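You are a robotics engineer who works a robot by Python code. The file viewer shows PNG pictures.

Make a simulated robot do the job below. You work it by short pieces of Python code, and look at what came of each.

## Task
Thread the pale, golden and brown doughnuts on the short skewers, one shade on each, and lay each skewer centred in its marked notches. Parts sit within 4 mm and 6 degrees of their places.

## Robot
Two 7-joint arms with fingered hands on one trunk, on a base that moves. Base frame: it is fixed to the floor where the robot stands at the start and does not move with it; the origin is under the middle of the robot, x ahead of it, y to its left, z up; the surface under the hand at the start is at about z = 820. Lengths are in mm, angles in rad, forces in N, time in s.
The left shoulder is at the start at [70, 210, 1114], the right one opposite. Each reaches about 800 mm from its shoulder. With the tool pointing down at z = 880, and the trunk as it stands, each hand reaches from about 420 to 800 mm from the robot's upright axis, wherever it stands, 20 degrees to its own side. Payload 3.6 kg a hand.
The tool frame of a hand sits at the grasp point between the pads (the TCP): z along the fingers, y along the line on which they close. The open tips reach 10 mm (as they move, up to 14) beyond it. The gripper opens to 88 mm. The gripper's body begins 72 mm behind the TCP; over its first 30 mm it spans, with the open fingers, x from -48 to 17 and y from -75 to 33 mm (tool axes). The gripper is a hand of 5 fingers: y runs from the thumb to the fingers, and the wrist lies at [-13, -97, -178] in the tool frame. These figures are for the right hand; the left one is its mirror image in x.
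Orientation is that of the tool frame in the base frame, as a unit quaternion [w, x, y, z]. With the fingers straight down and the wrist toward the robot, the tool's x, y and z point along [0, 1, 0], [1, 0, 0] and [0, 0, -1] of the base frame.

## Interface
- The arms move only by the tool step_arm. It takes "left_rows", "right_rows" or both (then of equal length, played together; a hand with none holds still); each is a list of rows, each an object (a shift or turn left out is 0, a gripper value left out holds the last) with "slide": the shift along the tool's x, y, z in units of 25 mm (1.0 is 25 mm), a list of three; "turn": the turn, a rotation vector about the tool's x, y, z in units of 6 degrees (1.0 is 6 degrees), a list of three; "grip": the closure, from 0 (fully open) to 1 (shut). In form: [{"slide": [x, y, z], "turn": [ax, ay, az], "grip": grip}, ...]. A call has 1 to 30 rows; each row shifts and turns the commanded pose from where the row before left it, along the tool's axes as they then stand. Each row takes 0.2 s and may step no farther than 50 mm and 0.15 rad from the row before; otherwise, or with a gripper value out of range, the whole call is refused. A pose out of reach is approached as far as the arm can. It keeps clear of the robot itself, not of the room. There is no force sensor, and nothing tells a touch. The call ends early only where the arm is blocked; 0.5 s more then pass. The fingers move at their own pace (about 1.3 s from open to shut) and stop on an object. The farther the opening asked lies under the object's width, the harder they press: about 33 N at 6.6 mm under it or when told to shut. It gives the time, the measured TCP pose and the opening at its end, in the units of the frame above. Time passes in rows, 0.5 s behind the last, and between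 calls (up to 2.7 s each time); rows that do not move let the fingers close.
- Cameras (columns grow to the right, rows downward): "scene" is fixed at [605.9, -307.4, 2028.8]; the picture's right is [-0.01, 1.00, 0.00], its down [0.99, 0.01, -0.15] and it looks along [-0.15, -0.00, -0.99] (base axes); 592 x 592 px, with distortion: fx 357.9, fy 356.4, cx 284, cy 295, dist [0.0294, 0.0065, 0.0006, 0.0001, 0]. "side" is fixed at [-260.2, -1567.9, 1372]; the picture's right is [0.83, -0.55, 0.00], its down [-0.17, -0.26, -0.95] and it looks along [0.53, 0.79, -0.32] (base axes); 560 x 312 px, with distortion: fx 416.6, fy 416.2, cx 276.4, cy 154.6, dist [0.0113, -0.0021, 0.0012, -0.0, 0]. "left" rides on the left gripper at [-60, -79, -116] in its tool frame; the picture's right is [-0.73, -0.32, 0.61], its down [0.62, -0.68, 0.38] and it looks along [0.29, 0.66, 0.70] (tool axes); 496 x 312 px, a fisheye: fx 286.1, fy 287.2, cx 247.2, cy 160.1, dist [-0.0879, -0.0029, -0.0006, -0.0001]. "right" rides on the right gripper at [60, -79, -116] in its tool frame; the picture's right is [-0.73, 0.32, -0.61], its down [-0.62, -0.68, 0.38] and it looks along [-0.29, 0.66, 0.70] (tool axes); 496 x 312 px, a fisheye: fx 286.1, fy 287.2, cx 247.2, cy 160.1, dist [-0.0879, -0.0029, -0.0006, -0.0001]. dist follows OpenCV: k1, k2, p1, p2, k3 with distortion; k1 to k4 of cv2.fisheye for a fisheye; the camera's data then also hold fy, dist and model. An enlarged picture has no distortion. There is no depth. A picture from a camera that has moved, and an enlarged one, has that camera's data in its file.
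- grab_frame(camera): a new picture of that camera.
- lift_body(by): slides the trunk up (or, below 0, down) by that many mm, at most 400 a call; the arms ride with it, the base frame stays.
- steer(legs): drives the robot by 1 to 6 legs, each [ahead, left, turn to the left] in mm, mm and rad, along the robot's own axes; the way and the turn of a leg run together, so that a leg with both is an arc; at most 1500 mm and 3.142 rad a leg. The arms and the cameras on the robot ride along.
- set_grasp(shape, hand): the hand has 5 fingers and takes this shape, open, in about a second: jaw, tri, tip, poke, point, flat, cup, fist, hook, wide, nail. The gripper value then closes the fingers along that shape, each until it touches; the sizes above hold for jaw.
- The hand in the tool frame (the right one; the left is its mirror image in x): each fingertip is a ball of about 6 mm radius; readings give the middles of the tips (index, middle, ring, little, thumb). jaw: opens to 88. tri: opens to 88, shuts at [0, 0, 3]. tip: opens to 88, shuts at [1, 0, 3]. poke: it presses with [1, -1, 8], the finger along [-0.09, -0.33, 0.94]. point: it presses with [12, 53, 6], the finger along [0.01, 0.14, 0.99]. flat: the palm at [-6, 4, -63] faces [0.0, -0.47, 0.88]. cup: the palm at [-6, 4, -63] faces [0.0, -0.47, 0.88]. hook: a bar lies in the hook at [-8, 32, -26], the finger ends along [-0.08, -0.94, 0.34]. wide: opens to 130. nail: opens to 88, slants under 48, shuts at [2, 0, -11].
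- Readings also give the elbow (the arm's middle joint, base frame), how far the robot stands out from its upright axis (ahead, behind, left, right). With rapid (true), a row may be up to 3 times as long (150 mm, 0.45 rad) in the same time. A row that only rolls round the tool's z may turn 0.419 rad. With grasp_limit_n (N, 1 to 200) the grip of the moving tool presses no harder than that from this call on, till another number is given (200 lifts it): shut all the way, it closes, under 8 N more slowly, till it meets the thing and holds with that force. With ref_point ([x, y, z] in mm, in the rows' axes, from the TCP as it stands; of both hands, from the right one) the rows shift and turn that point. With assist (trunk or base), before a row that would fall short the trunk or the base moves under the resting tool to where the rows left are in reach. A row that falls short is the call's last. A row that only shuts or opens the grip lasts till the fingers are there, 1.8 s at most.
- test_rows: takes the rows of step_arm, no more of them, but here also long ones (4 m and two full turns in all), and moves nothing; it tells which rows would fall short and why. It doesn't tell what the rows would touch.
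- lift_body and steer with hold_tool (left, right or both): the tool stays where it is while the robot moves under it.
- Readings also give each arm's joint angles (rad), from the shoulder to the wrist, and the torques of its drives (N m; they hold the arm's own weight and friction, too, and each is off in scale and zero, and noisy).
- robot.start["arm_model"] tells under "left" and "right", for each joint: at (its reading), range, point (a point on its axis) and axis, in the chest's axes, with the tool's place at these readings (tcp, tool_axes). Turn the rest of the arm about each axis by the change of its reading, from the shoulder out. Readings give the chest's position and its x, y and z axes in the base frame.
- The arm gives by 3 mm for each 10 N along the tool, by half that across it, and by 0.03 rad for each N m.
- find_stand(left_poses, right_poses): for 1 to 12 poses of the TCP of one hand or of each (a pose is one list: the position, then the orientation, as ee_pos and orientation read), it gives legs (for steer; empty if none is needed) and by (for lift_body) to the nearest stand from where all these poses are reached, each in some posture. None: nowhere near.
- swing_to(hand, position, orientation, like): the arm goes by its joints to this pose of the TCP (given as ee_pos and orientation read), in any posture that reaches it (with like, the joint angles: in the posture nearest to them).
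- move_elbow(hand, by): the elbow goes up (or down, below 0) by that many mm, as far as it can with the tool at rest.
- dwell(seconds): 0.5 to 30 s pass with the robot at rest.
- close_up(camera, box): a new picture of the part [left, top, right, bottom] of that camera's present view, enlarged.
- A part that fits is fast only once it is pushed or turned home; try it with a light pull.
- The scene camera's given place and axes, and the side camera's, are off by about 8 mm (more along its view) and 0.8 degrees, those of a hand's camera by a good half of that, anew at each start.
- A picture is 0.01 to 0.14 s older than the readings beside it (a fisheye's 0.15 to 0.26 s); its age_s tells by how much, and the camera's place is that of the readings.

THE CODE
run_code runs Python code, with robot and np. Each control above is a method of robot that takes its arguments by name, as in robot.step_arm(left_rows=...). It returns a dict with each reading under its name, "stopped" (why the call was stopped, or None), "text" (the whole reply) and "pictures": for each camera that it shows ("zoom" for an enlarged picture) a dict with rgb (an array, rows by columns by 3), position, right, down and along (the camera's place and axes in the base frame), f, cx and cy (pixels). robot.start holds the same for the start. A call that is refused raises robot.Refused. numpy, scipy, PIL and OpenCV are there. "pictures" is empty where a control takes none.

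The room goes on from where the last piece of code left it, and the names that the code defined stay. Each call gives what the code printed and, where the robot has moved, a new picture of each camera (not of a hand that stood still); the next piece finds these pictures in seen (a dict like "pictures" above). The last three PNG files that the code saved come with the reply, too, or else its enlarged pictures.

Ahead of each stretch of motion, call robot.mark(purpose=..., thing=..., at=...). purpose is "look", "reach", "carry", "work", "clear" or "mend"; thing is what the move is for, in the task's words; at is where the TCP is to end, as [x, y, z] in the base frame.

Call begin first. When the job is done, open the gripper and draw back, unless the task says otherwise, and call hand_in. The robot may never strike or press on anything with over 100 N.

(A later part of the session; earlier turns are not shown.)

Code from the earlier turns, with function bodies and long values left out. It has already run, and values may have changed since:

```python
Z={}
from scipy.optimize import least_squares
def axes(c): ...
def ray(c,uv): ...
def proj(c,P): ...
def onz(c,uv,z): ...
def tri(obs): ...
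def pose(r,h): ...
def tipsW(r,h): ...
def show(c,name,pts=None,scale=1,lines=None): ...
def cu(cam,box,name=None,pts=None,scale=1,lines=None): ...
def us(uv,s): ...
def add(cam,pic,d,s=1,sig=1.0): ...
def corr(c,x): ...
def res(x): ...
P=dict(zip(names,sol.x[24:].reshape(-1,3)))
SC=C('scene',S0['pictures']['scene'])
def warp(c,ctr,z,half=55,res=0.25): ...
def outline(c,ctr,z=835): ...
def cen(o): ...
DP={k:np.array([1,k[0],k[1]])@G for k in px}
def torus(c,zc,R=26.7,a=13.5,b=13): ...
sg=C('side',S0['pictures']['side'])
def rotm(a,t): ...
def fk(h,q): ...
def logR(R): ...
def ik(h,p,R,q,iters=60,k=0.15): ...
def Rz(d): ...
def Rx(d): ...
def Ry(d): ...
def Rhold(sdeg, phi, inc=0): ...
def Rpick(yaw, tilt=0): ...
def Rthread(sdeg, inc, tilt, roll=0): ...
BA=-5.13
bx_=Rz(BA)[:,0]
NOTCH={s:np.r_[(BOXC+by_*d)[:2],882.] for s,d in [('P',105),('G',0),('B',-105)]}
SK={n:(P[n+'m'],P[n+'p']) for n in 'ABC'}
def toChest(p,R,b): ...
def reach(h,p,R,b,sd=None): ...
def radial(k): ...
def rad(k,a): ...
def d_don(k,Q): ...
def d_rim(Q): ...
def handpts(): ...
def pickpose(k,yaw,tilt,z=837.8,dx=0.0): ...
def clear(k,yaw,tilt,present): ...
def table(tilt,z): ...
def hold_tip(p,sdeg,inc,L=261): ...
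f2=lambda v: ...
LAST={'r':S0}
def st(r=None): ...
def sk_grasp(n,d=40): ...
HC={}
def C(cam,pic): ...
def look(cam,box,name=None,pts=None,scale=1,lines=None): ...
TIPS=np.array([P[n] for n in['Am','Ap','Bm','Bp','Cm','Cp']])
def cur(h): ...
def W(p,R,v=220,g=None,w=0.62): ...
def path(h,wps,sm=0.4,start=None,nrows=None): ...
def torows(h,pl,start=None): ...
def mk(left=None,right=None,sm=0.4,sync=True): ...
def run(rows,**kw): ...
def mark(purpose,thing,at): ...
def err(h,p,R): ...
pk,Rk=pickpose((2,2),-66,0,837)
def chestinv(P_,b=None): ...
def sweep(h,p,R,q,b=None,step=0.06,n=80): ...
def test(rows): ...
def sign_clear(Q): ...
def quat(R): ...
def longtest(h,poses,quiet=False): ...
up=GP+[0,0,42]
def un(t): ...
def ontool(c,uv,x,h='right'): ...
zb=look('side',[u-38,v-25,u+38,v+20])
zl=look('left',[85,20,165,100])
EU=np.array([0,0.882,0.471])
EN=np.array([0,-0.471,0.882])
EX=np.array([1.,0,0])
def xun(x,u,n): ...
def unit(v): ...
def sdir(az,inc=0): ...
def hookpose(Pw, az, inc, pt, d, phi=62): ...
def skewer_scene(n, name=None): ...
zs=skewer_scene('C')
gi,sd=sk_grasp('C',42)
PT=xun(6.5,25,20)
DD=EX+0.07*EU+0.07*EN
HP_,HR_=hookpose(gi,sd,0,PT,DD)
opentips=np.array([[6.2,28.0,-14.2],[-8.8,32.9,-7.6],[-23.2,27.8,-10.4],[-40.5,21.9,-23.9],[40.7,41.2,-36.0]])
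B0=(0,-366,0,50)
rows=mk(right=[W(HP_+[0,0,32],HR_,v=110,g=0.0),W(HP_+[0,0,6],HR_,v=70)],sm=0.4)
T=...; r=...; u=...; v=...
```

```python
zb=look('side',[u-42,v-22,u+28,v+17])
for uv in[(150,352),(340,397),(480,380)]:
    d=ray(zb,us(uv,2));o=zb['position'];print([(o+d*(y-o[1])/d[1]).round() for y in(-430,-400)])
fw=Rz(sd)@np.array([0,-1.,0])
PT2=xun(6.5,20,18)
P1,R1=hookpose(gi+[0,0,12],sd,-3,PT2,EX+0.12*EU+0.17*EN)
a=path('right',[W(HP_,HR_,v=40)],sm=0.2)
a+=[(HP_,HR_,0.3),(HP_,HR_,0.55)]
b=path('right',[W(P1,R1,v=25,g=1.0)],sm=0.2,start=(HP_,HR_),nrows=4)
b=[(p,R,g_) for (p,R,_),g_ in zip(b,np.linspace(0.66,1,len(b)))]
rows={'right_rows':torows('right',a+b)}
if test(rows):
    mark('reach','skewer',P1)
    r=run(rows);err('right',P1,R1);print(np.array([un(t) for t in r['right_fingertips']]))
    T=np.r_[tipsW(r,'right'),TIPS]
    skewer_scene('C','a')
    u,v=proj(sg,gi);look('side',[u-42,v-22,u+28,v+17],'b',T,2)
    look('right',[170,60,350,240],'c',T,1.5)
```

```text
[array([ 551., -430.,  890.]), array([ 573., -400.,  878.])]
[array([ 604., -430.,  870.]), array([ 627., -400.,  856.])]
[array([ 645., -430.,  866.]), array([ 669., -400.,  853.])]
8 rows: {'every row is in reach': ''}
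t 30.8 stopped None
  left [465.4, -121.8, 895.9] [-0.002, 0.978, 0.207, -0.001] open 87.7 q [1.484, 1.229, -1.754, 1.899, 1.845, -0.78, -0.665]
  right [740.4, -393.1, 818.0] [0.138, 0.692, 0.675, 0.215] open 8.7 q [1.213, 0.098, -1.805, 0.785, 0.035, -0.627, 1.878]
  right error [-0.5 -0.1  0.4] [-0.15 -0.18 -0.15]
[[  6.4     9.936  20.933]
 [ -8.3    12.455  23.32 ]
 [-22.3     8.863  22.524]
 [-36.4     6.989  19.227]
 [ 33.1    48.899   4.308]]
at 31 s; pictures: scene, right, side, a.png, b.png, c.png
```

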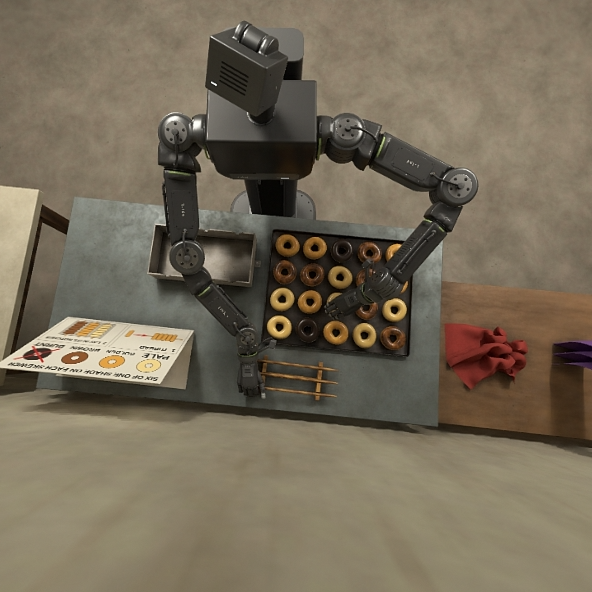

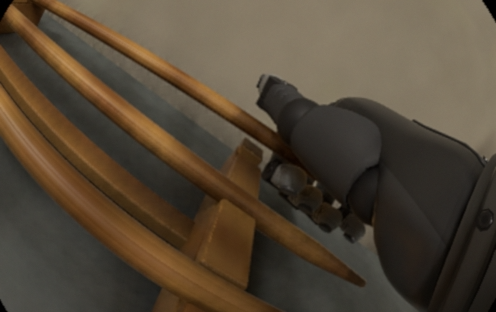

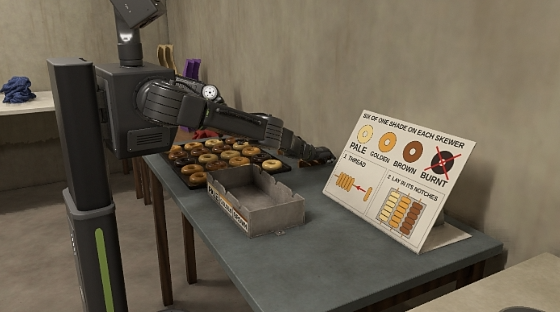

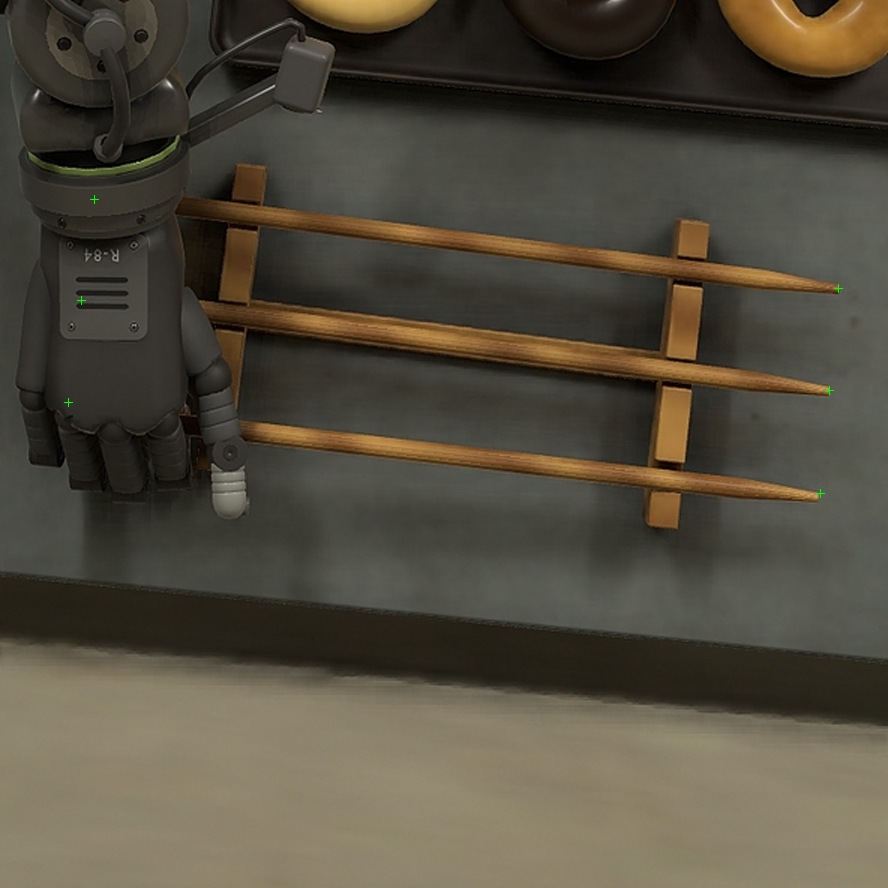

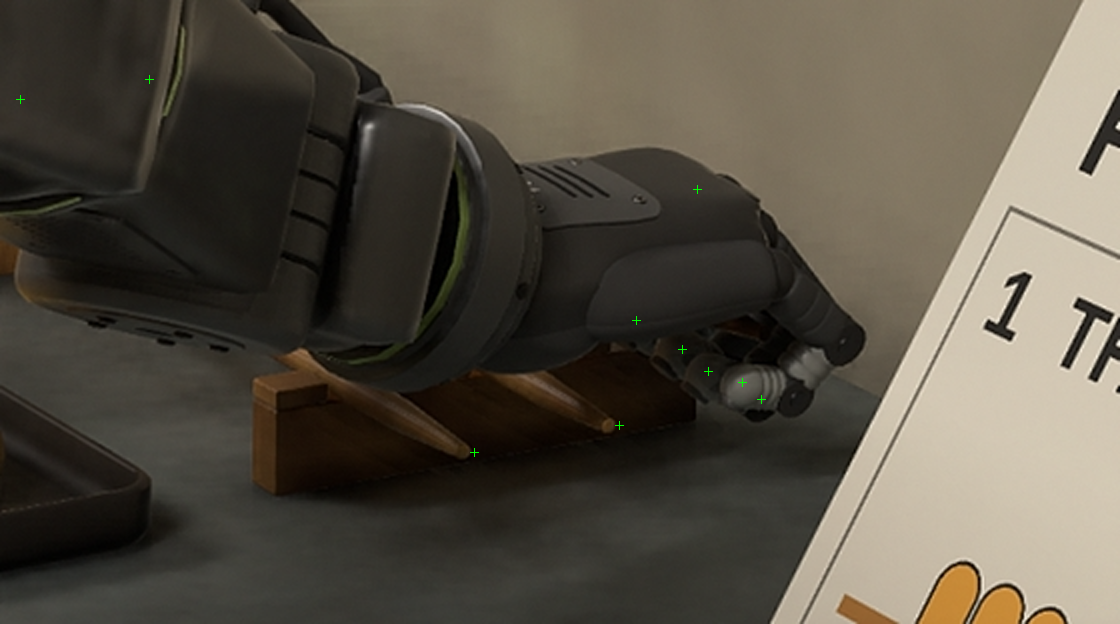

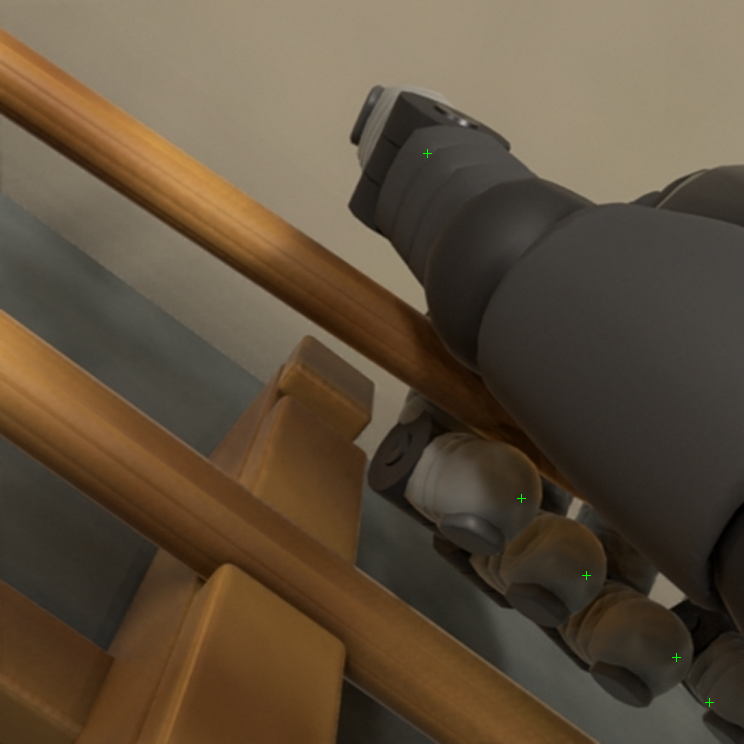

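```python
PT3=xun(6.5,19,16);D3=EX+0.22*EU+0.33*EN
P2,R2=hookpose(gi+[0,0,45],sd,2,PT3,D3,66)
rows=mk(right=[W(P2,R2,v=60,g=1.0,w=0.3)])
if test(rows):
    mark('carry','skewer',P2)
    r=run(rows);err('right',P2,R2);print(np.array([un(t) for t in r['right_fingertips']]))
    T=np.r_[tipsW(r,'right'),TIPS]
    zs=skewer_scene('C','a')
    u,v=proj(sg,gi);zb=look('side',[u-55,v-32,u+25,v+13],'b',T,2)
    zr=look('right',[0,0,330,312],'c',T,1.5)
```

```text
7 rows: {'every row is in reach': ''}
t 32.8 stopped None
  left [465.4, -122.0, 896.0] [-0.002, 0.978, 0.207, -0.001] open 87.7 q [1.484, 1.229, -1.754, 1.899, 1.845, -0.78, -0.665]
  right [740.7, -382.7, 849.2] [0.031, 0.674, 0.677, 0.293] open 0.6 q [1.239, 0.206, -1.737, 0.888, 0.024, -0.435, 2.007]
  right error [ 0.1 -0.5 -0.1] [0.37 0.21 0.21]
[[  6.6     1.902  10.973]
 [ -8.1     1.175  12.153]
 [-22.9     0.964  12.605]
 [-37.5     1.897  12.446]
 [ 32.     48.165   3.569]]
at 33 s; pictures: scene, right, side, a.png, b.png, c.png
```

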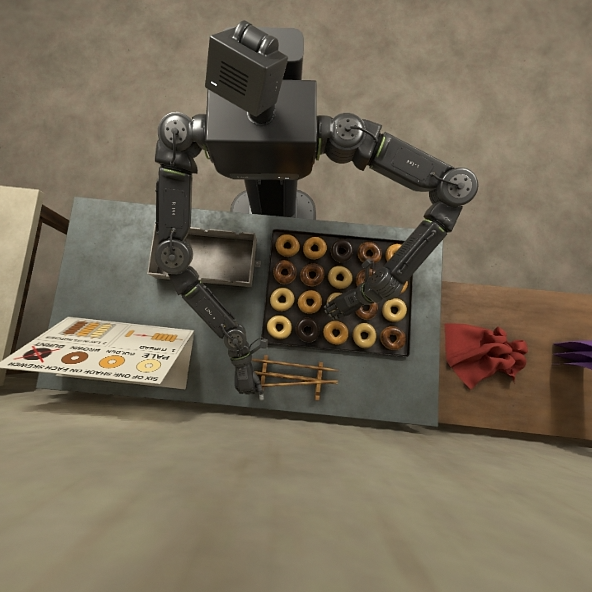

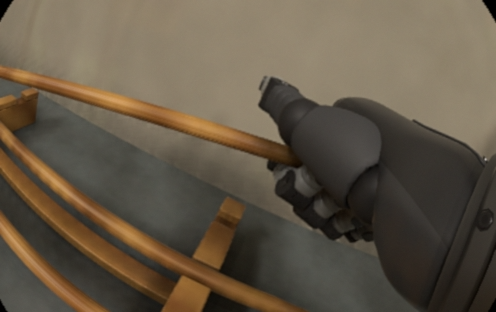

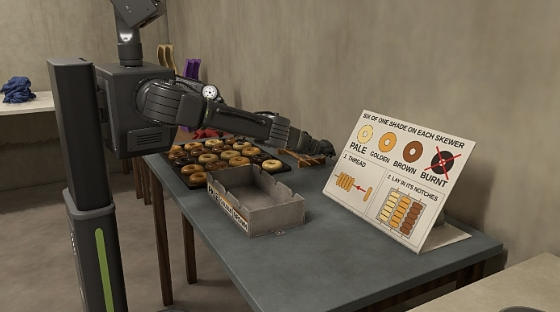

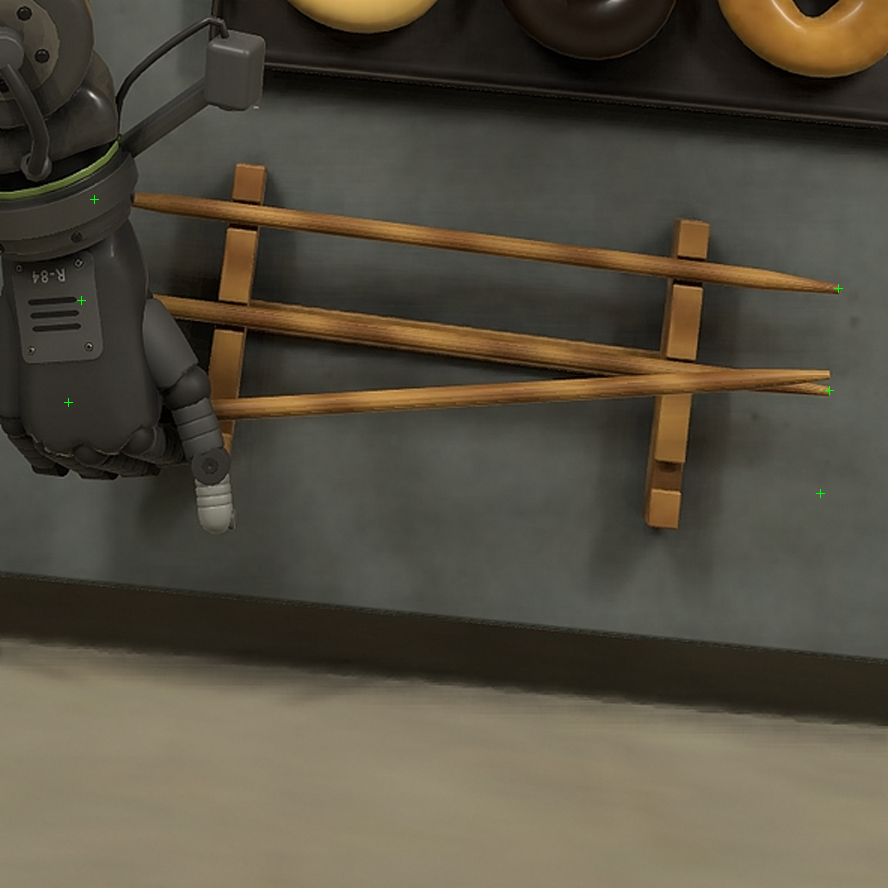

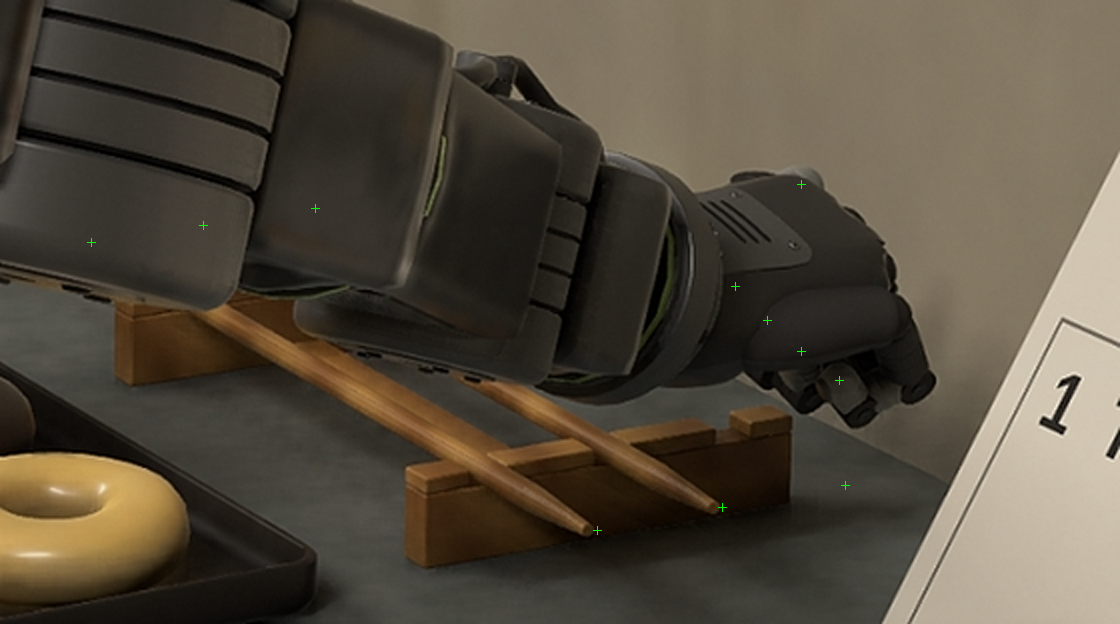

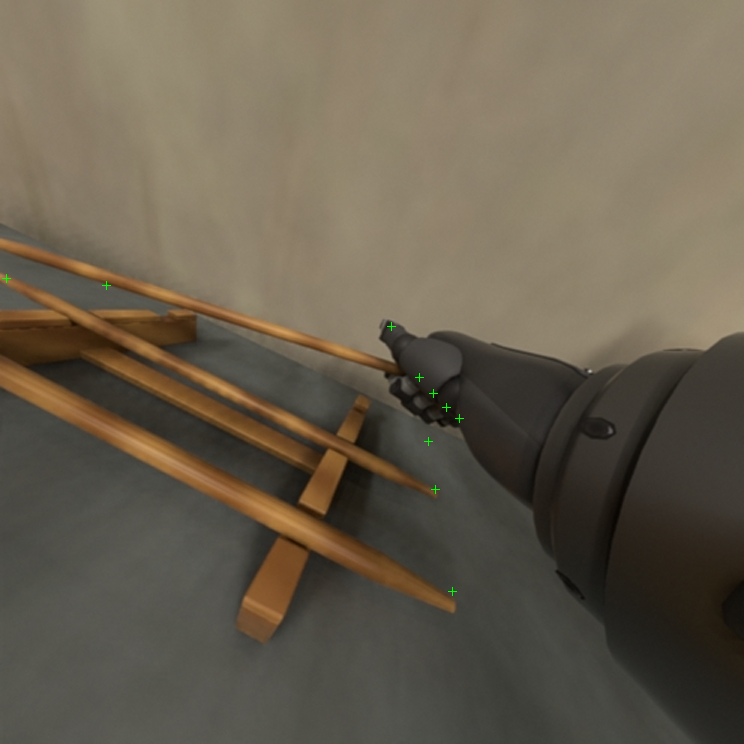

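```python
def plane(c,uv1,uv2):
    n=unit(np.cross(ray(c,uv1),ray(c,uv2)));return n,n@c['position']
def hit(c,uv,pl):
    d=ray(c,uv);o=c['position'];return o+d*(pl[1]-pl[0]@o)/(pl[0]@d)
pl=plane(zr,us((0,245),1.5),us((385,366),1.5))
tip=hit(zs,us((829,374),1.5),pl);q_=hit(zs,us((216,409),1.5),pl);s=unit(tip-q_);tail=tip-301*s
p,R=cur('right');print(tip,tail,s,np.degrees(np.arcsin(s[2])))
print('tool tip',un(R.T@(tip-p)),'tail',un(R.T@(tail-p)),'dir',np.c_[EX,EU,EN].T@R.T@s)
print('tips along skewer',(tipsW(LAST['r'],'right')-tail)@s)
zl=look('left',[70,10,210,130],'b',np.array([tip,tail]),1.5)
look('right',[220,60,400,240],'c',np.array([tip,tail]),1.5,lines=[np.linspace(tail,tip,20)])
```

```text
[ 713.906 -131.77   869.099] [ 729.468 -431.258  894.904] [-0.052  0.995 -0.086] -4.918092203253322
tool tip [243.106  23.462 127.67 ] tail [-28.08   10.185  -1.956] dir [0.901 0.044 0.432]
tips along skewer [36.472 23.706 10.558 -2.623 58.203]
at 33 s; pictures: b.png, c.png
```

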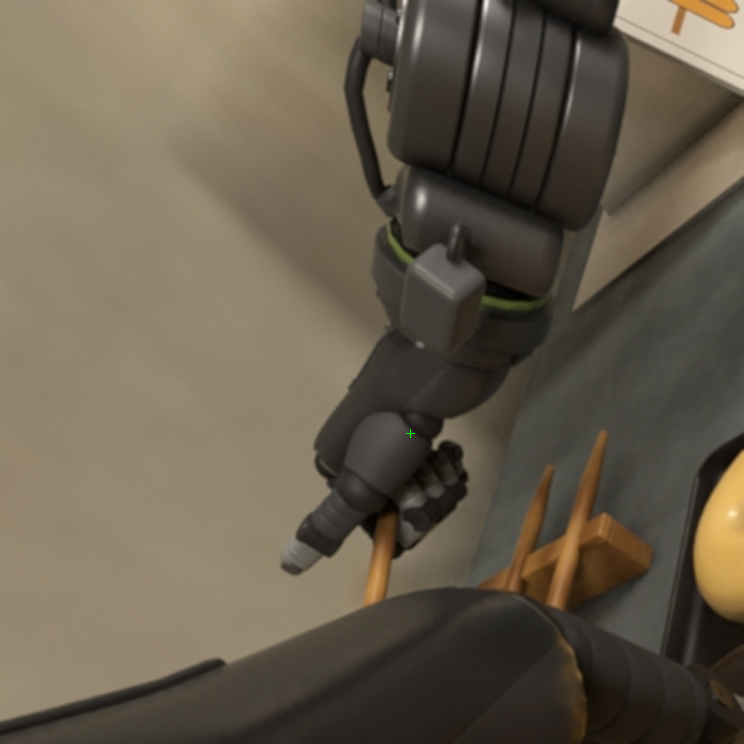

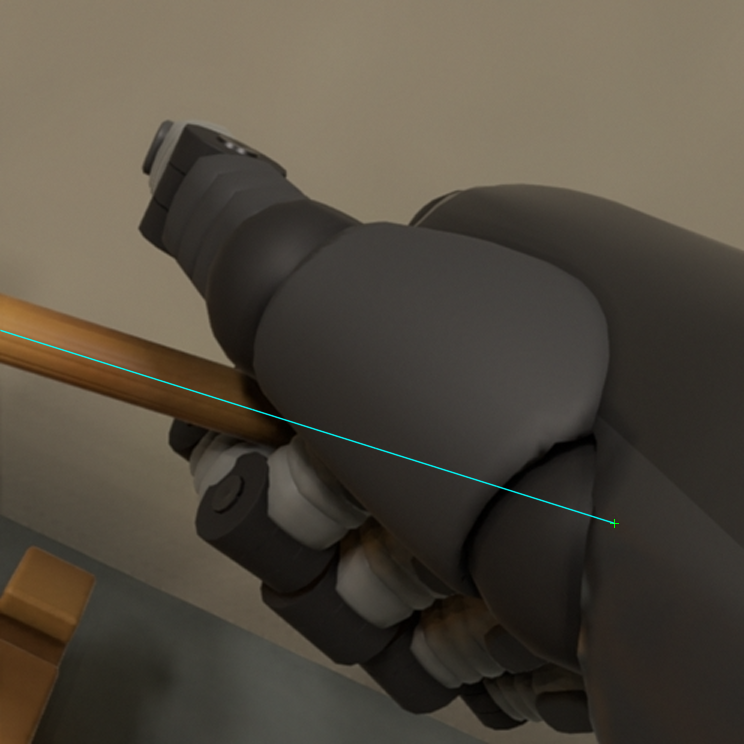

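```python
SKT=dict(tail=R.T@(tail-p),d=R.T@s)
def skw():
    p,R=cur('right');t=p+R@SKT['tail'];d=R@SKT['d'];return t,d,t+301*d
def skpose(tailW,az,inc,phi=66): return hookpose(tailW,az,inc,SKT['tail'],SKT['d'],phi)
HOOKPTS=np.array([xun(*t) for t in[(14,48,22),(-9,52,22),(-46,32,18),(-48,10,-15),(-48,-30,-10),(14,25,-24),(38,60,4),(-9,15,38),(-40,8,30),(-48,-80,-25),(22,-80,-25),(-13,-80,10),(75,-98,-8),(60,-98,10)]])
def hookclear(pl):
    Q=np.concatenate([p+HOOKPTS@R.T for p,R,_ in pl]);return 'sign',sign_clear(Q).min().round(),'zmin',Q[:,2].min().round()
TH=np.array([520,-675,990.])
PH,RH=skpose(TH,92,15)
w=[W(*skpose(tail+[-15,0,45],92,8),v=120,w=0.4),W(*skpose([585,-520,975],92,15),v=170,w=0.4),W(PH,RH,v=170)]
print(hookclear(path('right',w)),PH)
rows=mk(right=w,sm=0.6);test(rows)
pre_=[(x['p'],x['R']) for x in w]
for s_ in 'PGB':
    tl_=NOTCH[s_]+150.5*bx_
    print(s_,longtest('right',pre_+[skpose(TH+[0,0,20],110,10,70),skpose(tl_+[0,0,100],180+BA,5,70),skpose(tl_+[0,0,5],180+BA,0,70)]),reach('right',*skpose(tl_,180+BA,0,70),B0)[:2])
tp=TH+301*sdir(92,15);print(tp)
for roll in(-20,0,20):
    print(roll,longtest('left',[(pk,Rk),(pk+[0,0,70],Rk),(tp+30*sdir(92,15),Rthread(92,15,0,roll)),(tp-45*sdir(92,15),Rthread(92,15,0,roll)),(tp-90*sdir(92,15),Rthread(92,15,15,roll))]),reach('left',tp+30*sdir(92,15),Rthread(92,15,0,roll),B0)[:2])
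```

```text
('sign', np.float64(51.0), 'zmin', np.float64(865.0)) [ 529.106 -613.838  962.63 ]
16 rows: {'every row is in reach': ''}
P ok (np.float64(0.23396325095164894), array([ 0.59 ,  0.764, -0.837,  1.626,  1.937, -1.18 , -0.834]))
G ok (np.float64(0.1342650761928319), array([ 0.574,  0.984, -0.839,  1.549,  2.159, -1.279, -1.075]))
B ok (np.float64(-0.03426558886353777), array([ 0.731,  1.154, -1.083,  1.34 ,  2.398, -1.404, -1.369]))
[ 509.853 -384.433 1067.905]
-20 row 5 (row 5: the arm would meet the other arm; short by 5.0 mm and 0.017 rad; the last pose is in reach with  (np.float64(0.3868112888500135), array([ 0.784,  0.665, -0.694,  2.126,  0.94 , -0.983,  1.903]))
0 ok (np.float64(0.391107530684387), array([ 1.067,  0.895, -1.168,  2.122,  0.667, -0.453,  2.057]))
20 ok (np.float64(0.4540387517641862), array([ 0.929,  0.876, -1.091,  2.059,  0.53 , -0.198,  1.802]))
at 33 s; pictures: scene, side
```

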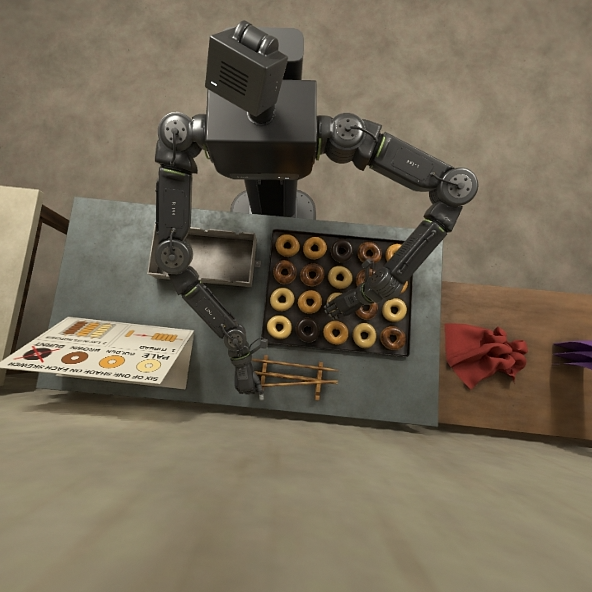

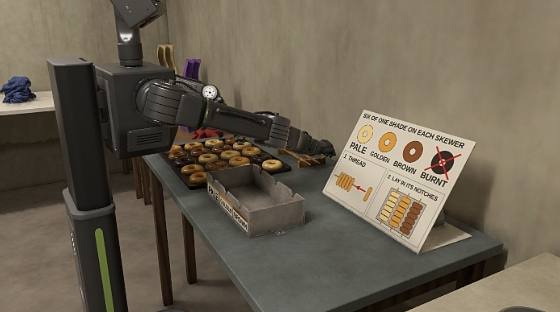

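```python
mark('carry','skewer',PH)
r=run(rows);err('right',PH,RH);print(r['right_elbow'],np.array([un(t) for t in r['right_fingertips']]))
def ring(k,r=None,z=836):
    a=np.linspace(0,2*np.pi,60);rr=rad(k,a) if r is None else r
    return np.c_[DP[k][0]+rr*np.cos(a),DP[k][1]+rr*np.sin(a),np.full(60,z)]
look('left',[200,70,440,310],'c',None,1.8,lines=[ring(k) for k in[(2,2),(2,1),(1,2),(1,1)]]+[ring(k,13) for k in[(2,2),(2,1),(1,2),(1,1)]])
t,d,tip=skw()
u,v=proj(SC,t+170*d);zs=look('scene',[u-60,v-60,u+60,v+60],'a',np.array([t,tip]),1.5)
zr=look('right',[0,0,290,200],'b',np.array([t,tip]),1.5)
```

```text
t 36.5 stopped None
  left [465.2, -123.1, 897.1] [-0.002, 0.978, 0.207, -0.001] open 87.7 q [1.485, 1.229, -1.752, 1.897, 1.847, -0.784, -0.665]
  right [527.9, -612.2, 962.6] [-0.106, 0.684, 0.613, 0.381] open 0.2 q [1.239, 1.407, -1.613, 2.091, 0.042, -0.323, 2.169]
  right error [-1.2  1.6 -0. ] [-0.05 -0.3  -0.2 ]
[139.1, -869.9, 1134.6] [[  6.3    -0.933  10.112]
 [ -7.6    -2.583   8.505]
 [-23.4    -6.781   5.092]
 [-36.9    -1.738   8.393]
 [ 32.     48.165   3.569]]
at 36 s; pictures: scene, right, side, c.png, a.png, b.png
```

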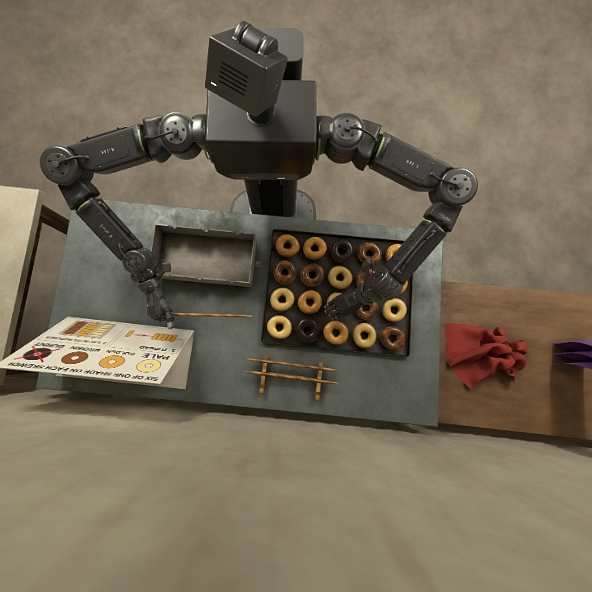

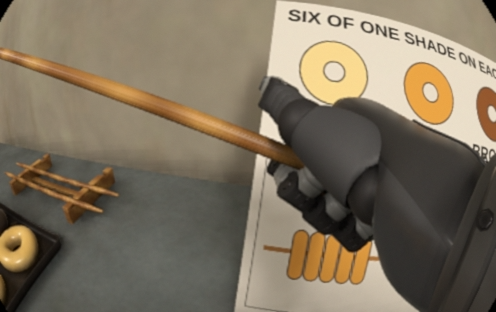

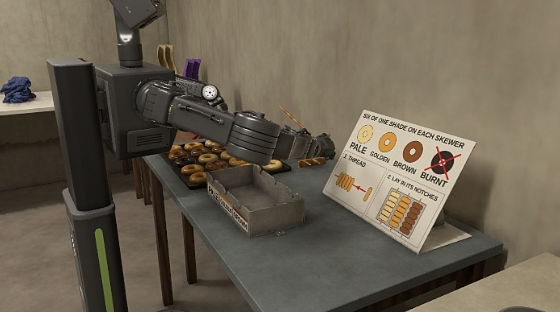

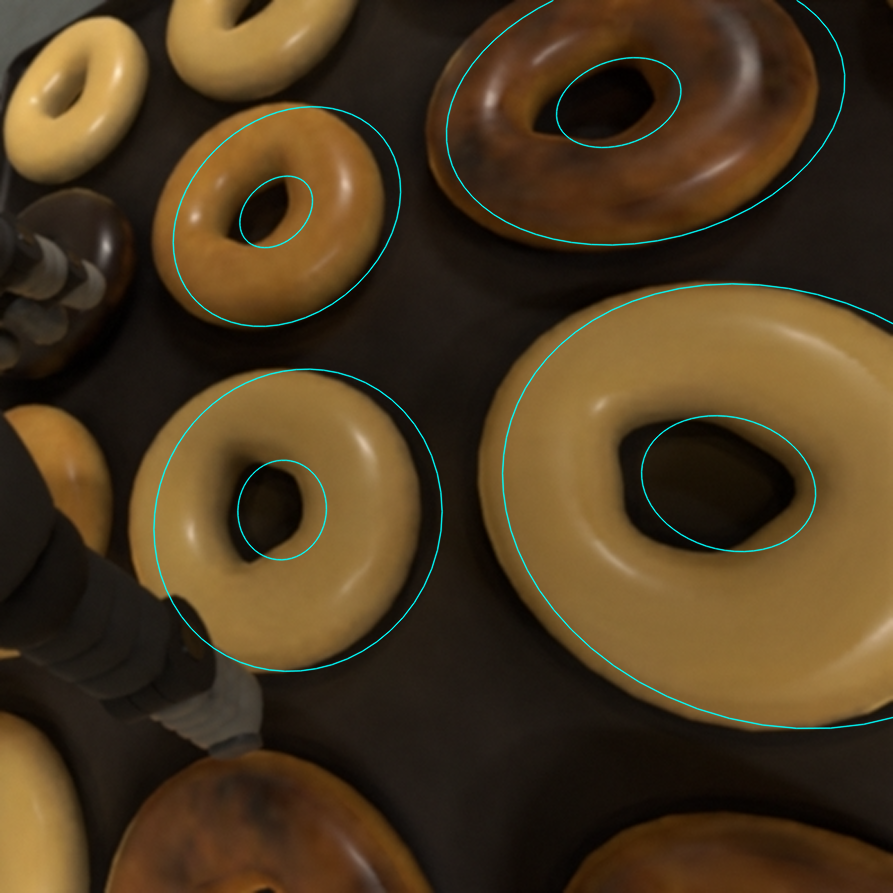

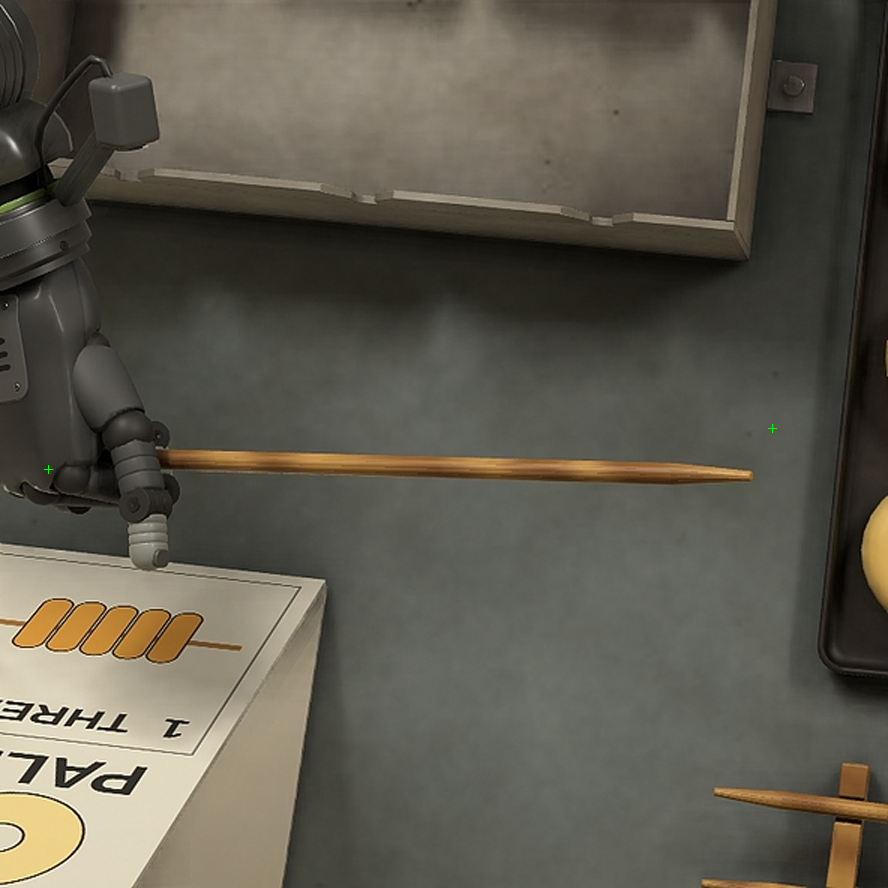

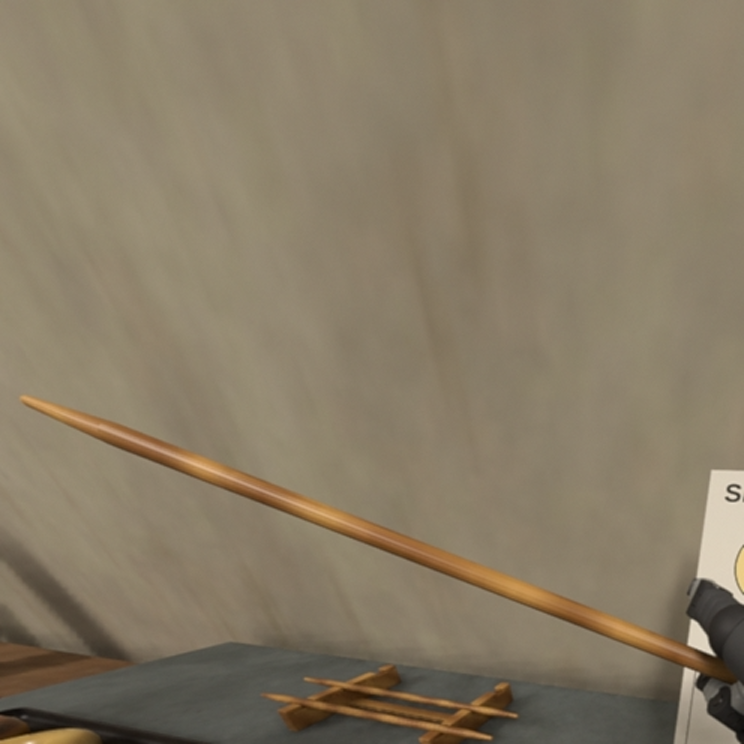

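```python
r=LAST['r'];T=tipsW(r,'left')
u,v=proj(SC,cur('left')[0]);z1=look('scene',[u-30,v-30,u+30,v+30],'a',T,1.5,lines=[ring((2,2)),ring((2,1))])
u,v=proj(sg,(510,-384,1090));z2=look('side',[u-35,v-20,u+35,v+20],'b',None,2)
z3=look('left',[150,100,310,312],'c',T,1.8)
tip,e=tri([(zs,us((753,476),1.5)),(zr,us((20,398),1.5))]);print(tip,e,proj(z2,tip)*2)
pl=plane(zr,us((20,398),1.5),us((715,667),1.5));q_=hit(zs,us((165,459),1.5),pl);s=unit(tip-q_);tail=tip-301*s
p,R=cur('right');print(tip,tail,s,np.degrees(np.arcsin(s[2])))
print('tool tip',un(R.T@(tip-p)),'tail',un(R.T@(tail-p)),'dir',np.c_[EX,EU,EN].T@R.T@s)
print('tips along skewer',(tipsW(LAST['r'],'right')-tail)@s)
```

```text
[ 526.952 -388.035 1078.066] [0.5, 0.5] [639.095 354.371]
[ 526.952 -388.035 1078.066] [ 513.426 -675.642  990.314] [0.045 0.956 0.292] 16.949806577695536
tool tip [245.097  40.488 114.654] tail [-29.424   4.989  -3.277] dir [0.912 0.118 0.393]
tips along skewer [37.15  23.645  7.394 -3.022 63.832]
at 36 s; pictures: a.png, b.png, c.png
```

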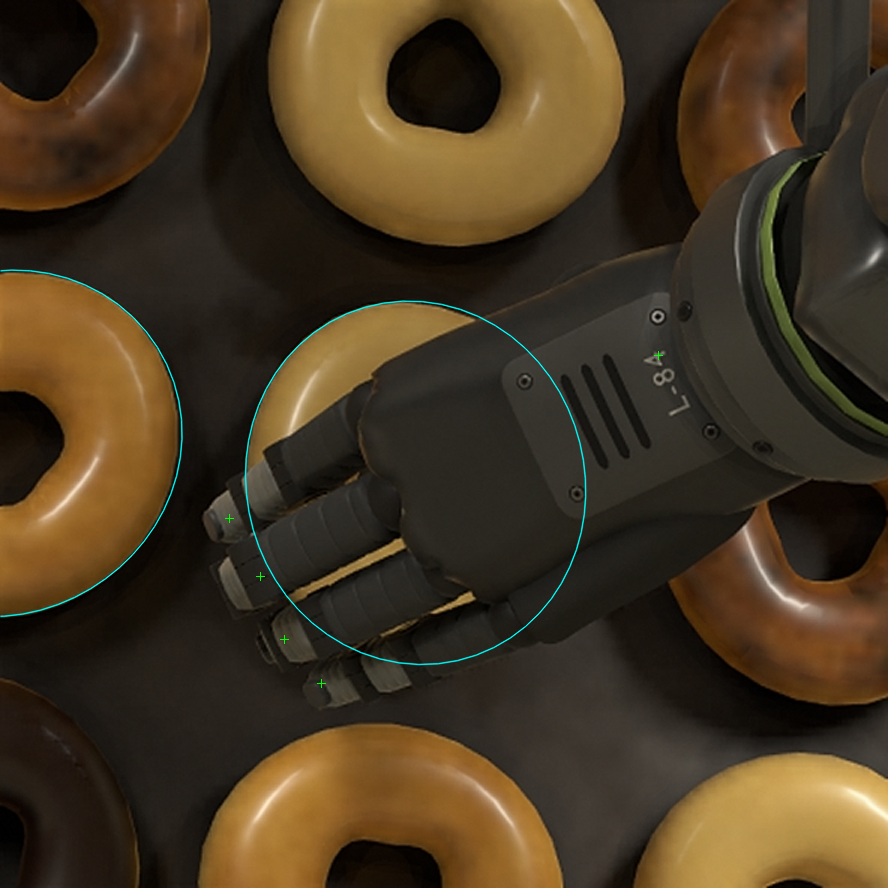

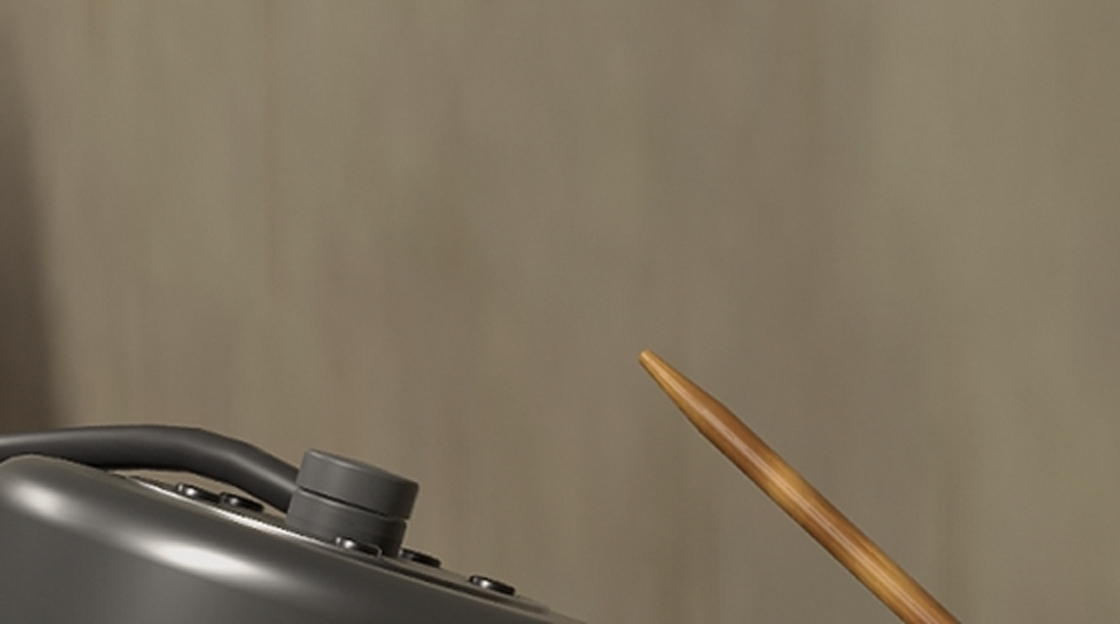

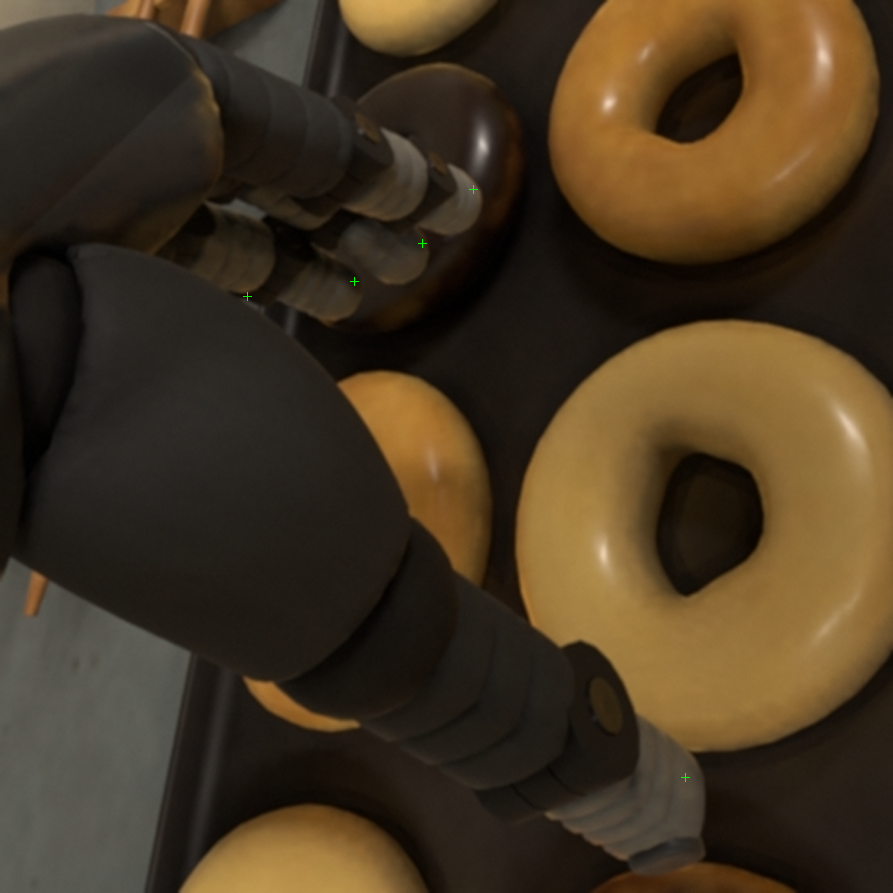

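```python
def raw(cam,box): return robot.close_up(camera=cam,box=box)['pictures']['zoom']
za=raw('left',[200,70,440,310]);zb_=raw('left',[150,100,310,312])
def applyHC(pic,x):
    A=axes(pic);return corr(pic,np.r_[A.T@x[:3],A.T@x[3:]])
def unHC(pic,x):
    s_=least_squares(lambda y:np.r_[(applyHC(corr(pic,y),x)['position']-pic['position']),100*(axes(applyHC(corr(pic,y),x))-axes(pic)).ravel()],np.zeros(6));return corr(pic,s_.x)
l2raw=unHC(Z['l2'],HC['left'])
T=tipsW(LAST['r'],'left')+1.5*cur('left')[1][:,2]
LO=[(za,us(uv,1.8),np.r_[DP[k],836],1.5) for k,uv in[((2,2),(270,515)),((2,1),(260,210)),((1,2),(707,487)),((1,1),(595,102))]]
LO+=[(zb_,us(uv,1.8),T[i],4) for i,uv in[(0,(453,205)),(1,(396,253)),(2,(329,288)),(4,(657,815))]]
LO+=[(Z['l_skew'],np.array(uv,float),P[k],1.5) for k,uv in dict(Ap=(150,463),Bp=(124,448),Bm=(489,196),Cp=(102,434),Cm=(423,202)).items()]
LO+=[(l2raw,us(uv,2),P[k],1.5) for k,uv in dict(Ap=(82,596),Bp=(58,529),Cp=(37,469),Am=(660,275),Bm=(595,211),Cm=(535,157)).items()]
f=lambda x:np.r_[np.concatenate([(proj(applyHC(c,x),X)-uv)/sg_ for c,uv,X,sg_ in LO]),x[:3]/5,x[3:]/0.01]
s_=least_squares(f,HC['left'],x_scale=[1,1,1,.001,.001,.001]);print(HC['left'],s_.x,s_.cost,s_.fun.round(1))
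HC['left']=s_.x
look('left',[200,70,440,310],'c',T,1.8,lines=[ring(k) for k in[(2,2),(2,1),(1,2),(1,1)]]+[ring(k,13) for k in[(2,2),(2,1),(1,2),(1,1)]])
```

```text
[ 0.884 -0.78  -0.432  0.002  0.002 -0.001] [ 5.488 -1.647 -0.52   0.004 -0.004  0.002] 49.93260562991858 [-0.8 -0.9  1.7  1.7 -0.1 -0.4  2.8  1.   0.9 -0.9  1.8 -0.   1.8  0.3  0.4 -4.  -1.8  0.5 -0.8 -0.   1.  -2.4 -0.2  0.2  0.1 -2.3 -1.5  1.4 -1.   1.9 -0.8
  2.  -2.9  1.8 -2.8  2.  -1.8  1.2  1.1 -0.3 -0.1  0.4 -0.4  0.2]
at 36 s; pictures: c.png
```

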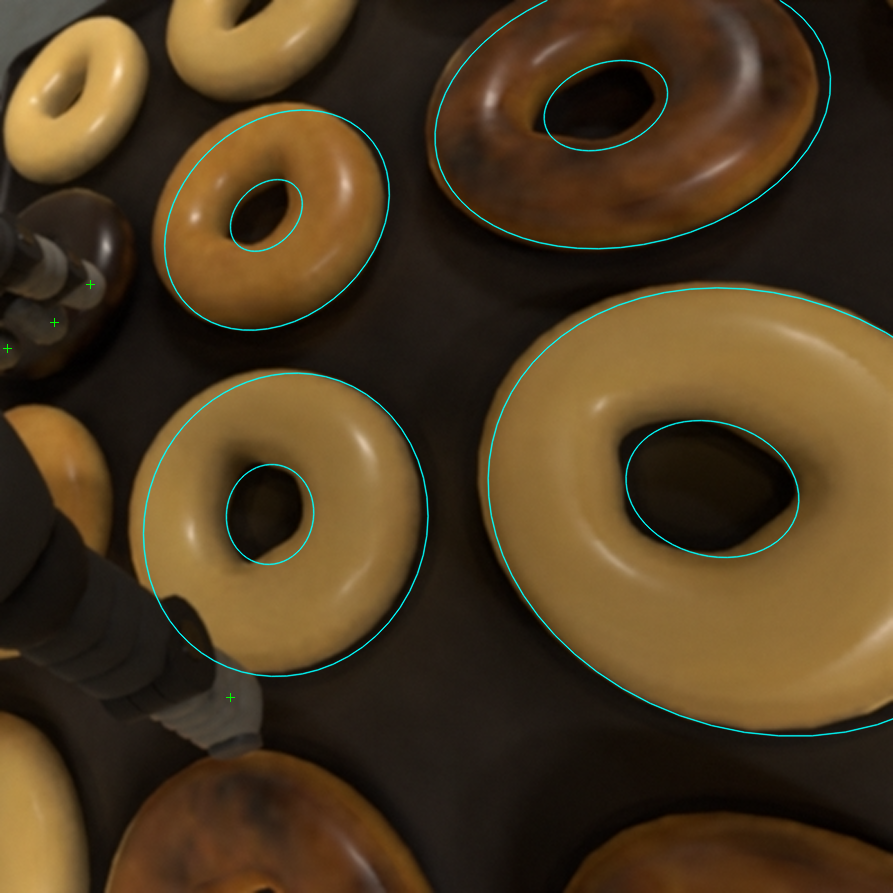

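```python
SKT=dict(tail=R.T@(tail-p),d=R.T@s)
pk,Rk=pickpose((2,2),-66,0,837.3)
rows=mk(left=[W(pk+[0,0,18],Rk,v=150),W(pk,Rk,v=70)],sm=0.3)
rows['left_rows']+=[{},{'grip':1.0}]
mark('reach','pale doughnut',pk)
r=run(rows,grasp_limit_n=10);err('left',pk,Rk);print(r['left_fingertips']);print(np.array([un(t) for t in r['right_fingertips']]))
T=tipsW(r,'left')
u,v=proj(SC,pk);look('scene',[u-30,v-30,u+30,v+30],'a',T,1.5,lines=[ring((2,2)),ring((2,1))])
look('left',[150,100,370,312],'c',T,1.8,lines=[ring((2,2))])
t,d,tip=skw();zr=look('right',[0,0,290,200],'b',np.array([t,tip]),1.5)
```

```text
t 39.0 stopped None
  left [465.4, -120.5, 836.0] [0.002, 0.978, 0.207, 0.001] open 71.5 q [1.344, 1.182, -1.77, 1.817, 1.843, -0.653, -0.764]
  right [528.1, -612.1, 962.5] [-0.106, 0.685, 0.612, 0.381] open 0.2 q [1.239, 1.405, -1.614, 2.089, 0.044, -0.323, 2.168]
  left error [ 0.1  0.9 -1.3] [-0.2  -0.16 -0.1 ]
[[-5.6, 41.8, 2.7], [10.8, 40.5, 2.9], [22.7, 36.8, 0.1], [35.0, 34.7, -10.0], [0.3, -44.2, 2.5]]
[[  6.3    -0.933  10.112]
 [ -7.6    -2.583   8.505]
 [-23.4    -6.781   5.092]
 [-36.9    -1.738   8.393]
 [ 32.     48.165   3.569]]
at 39 s; pictures: scene, left, side, a.png, c.png, b.png
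```

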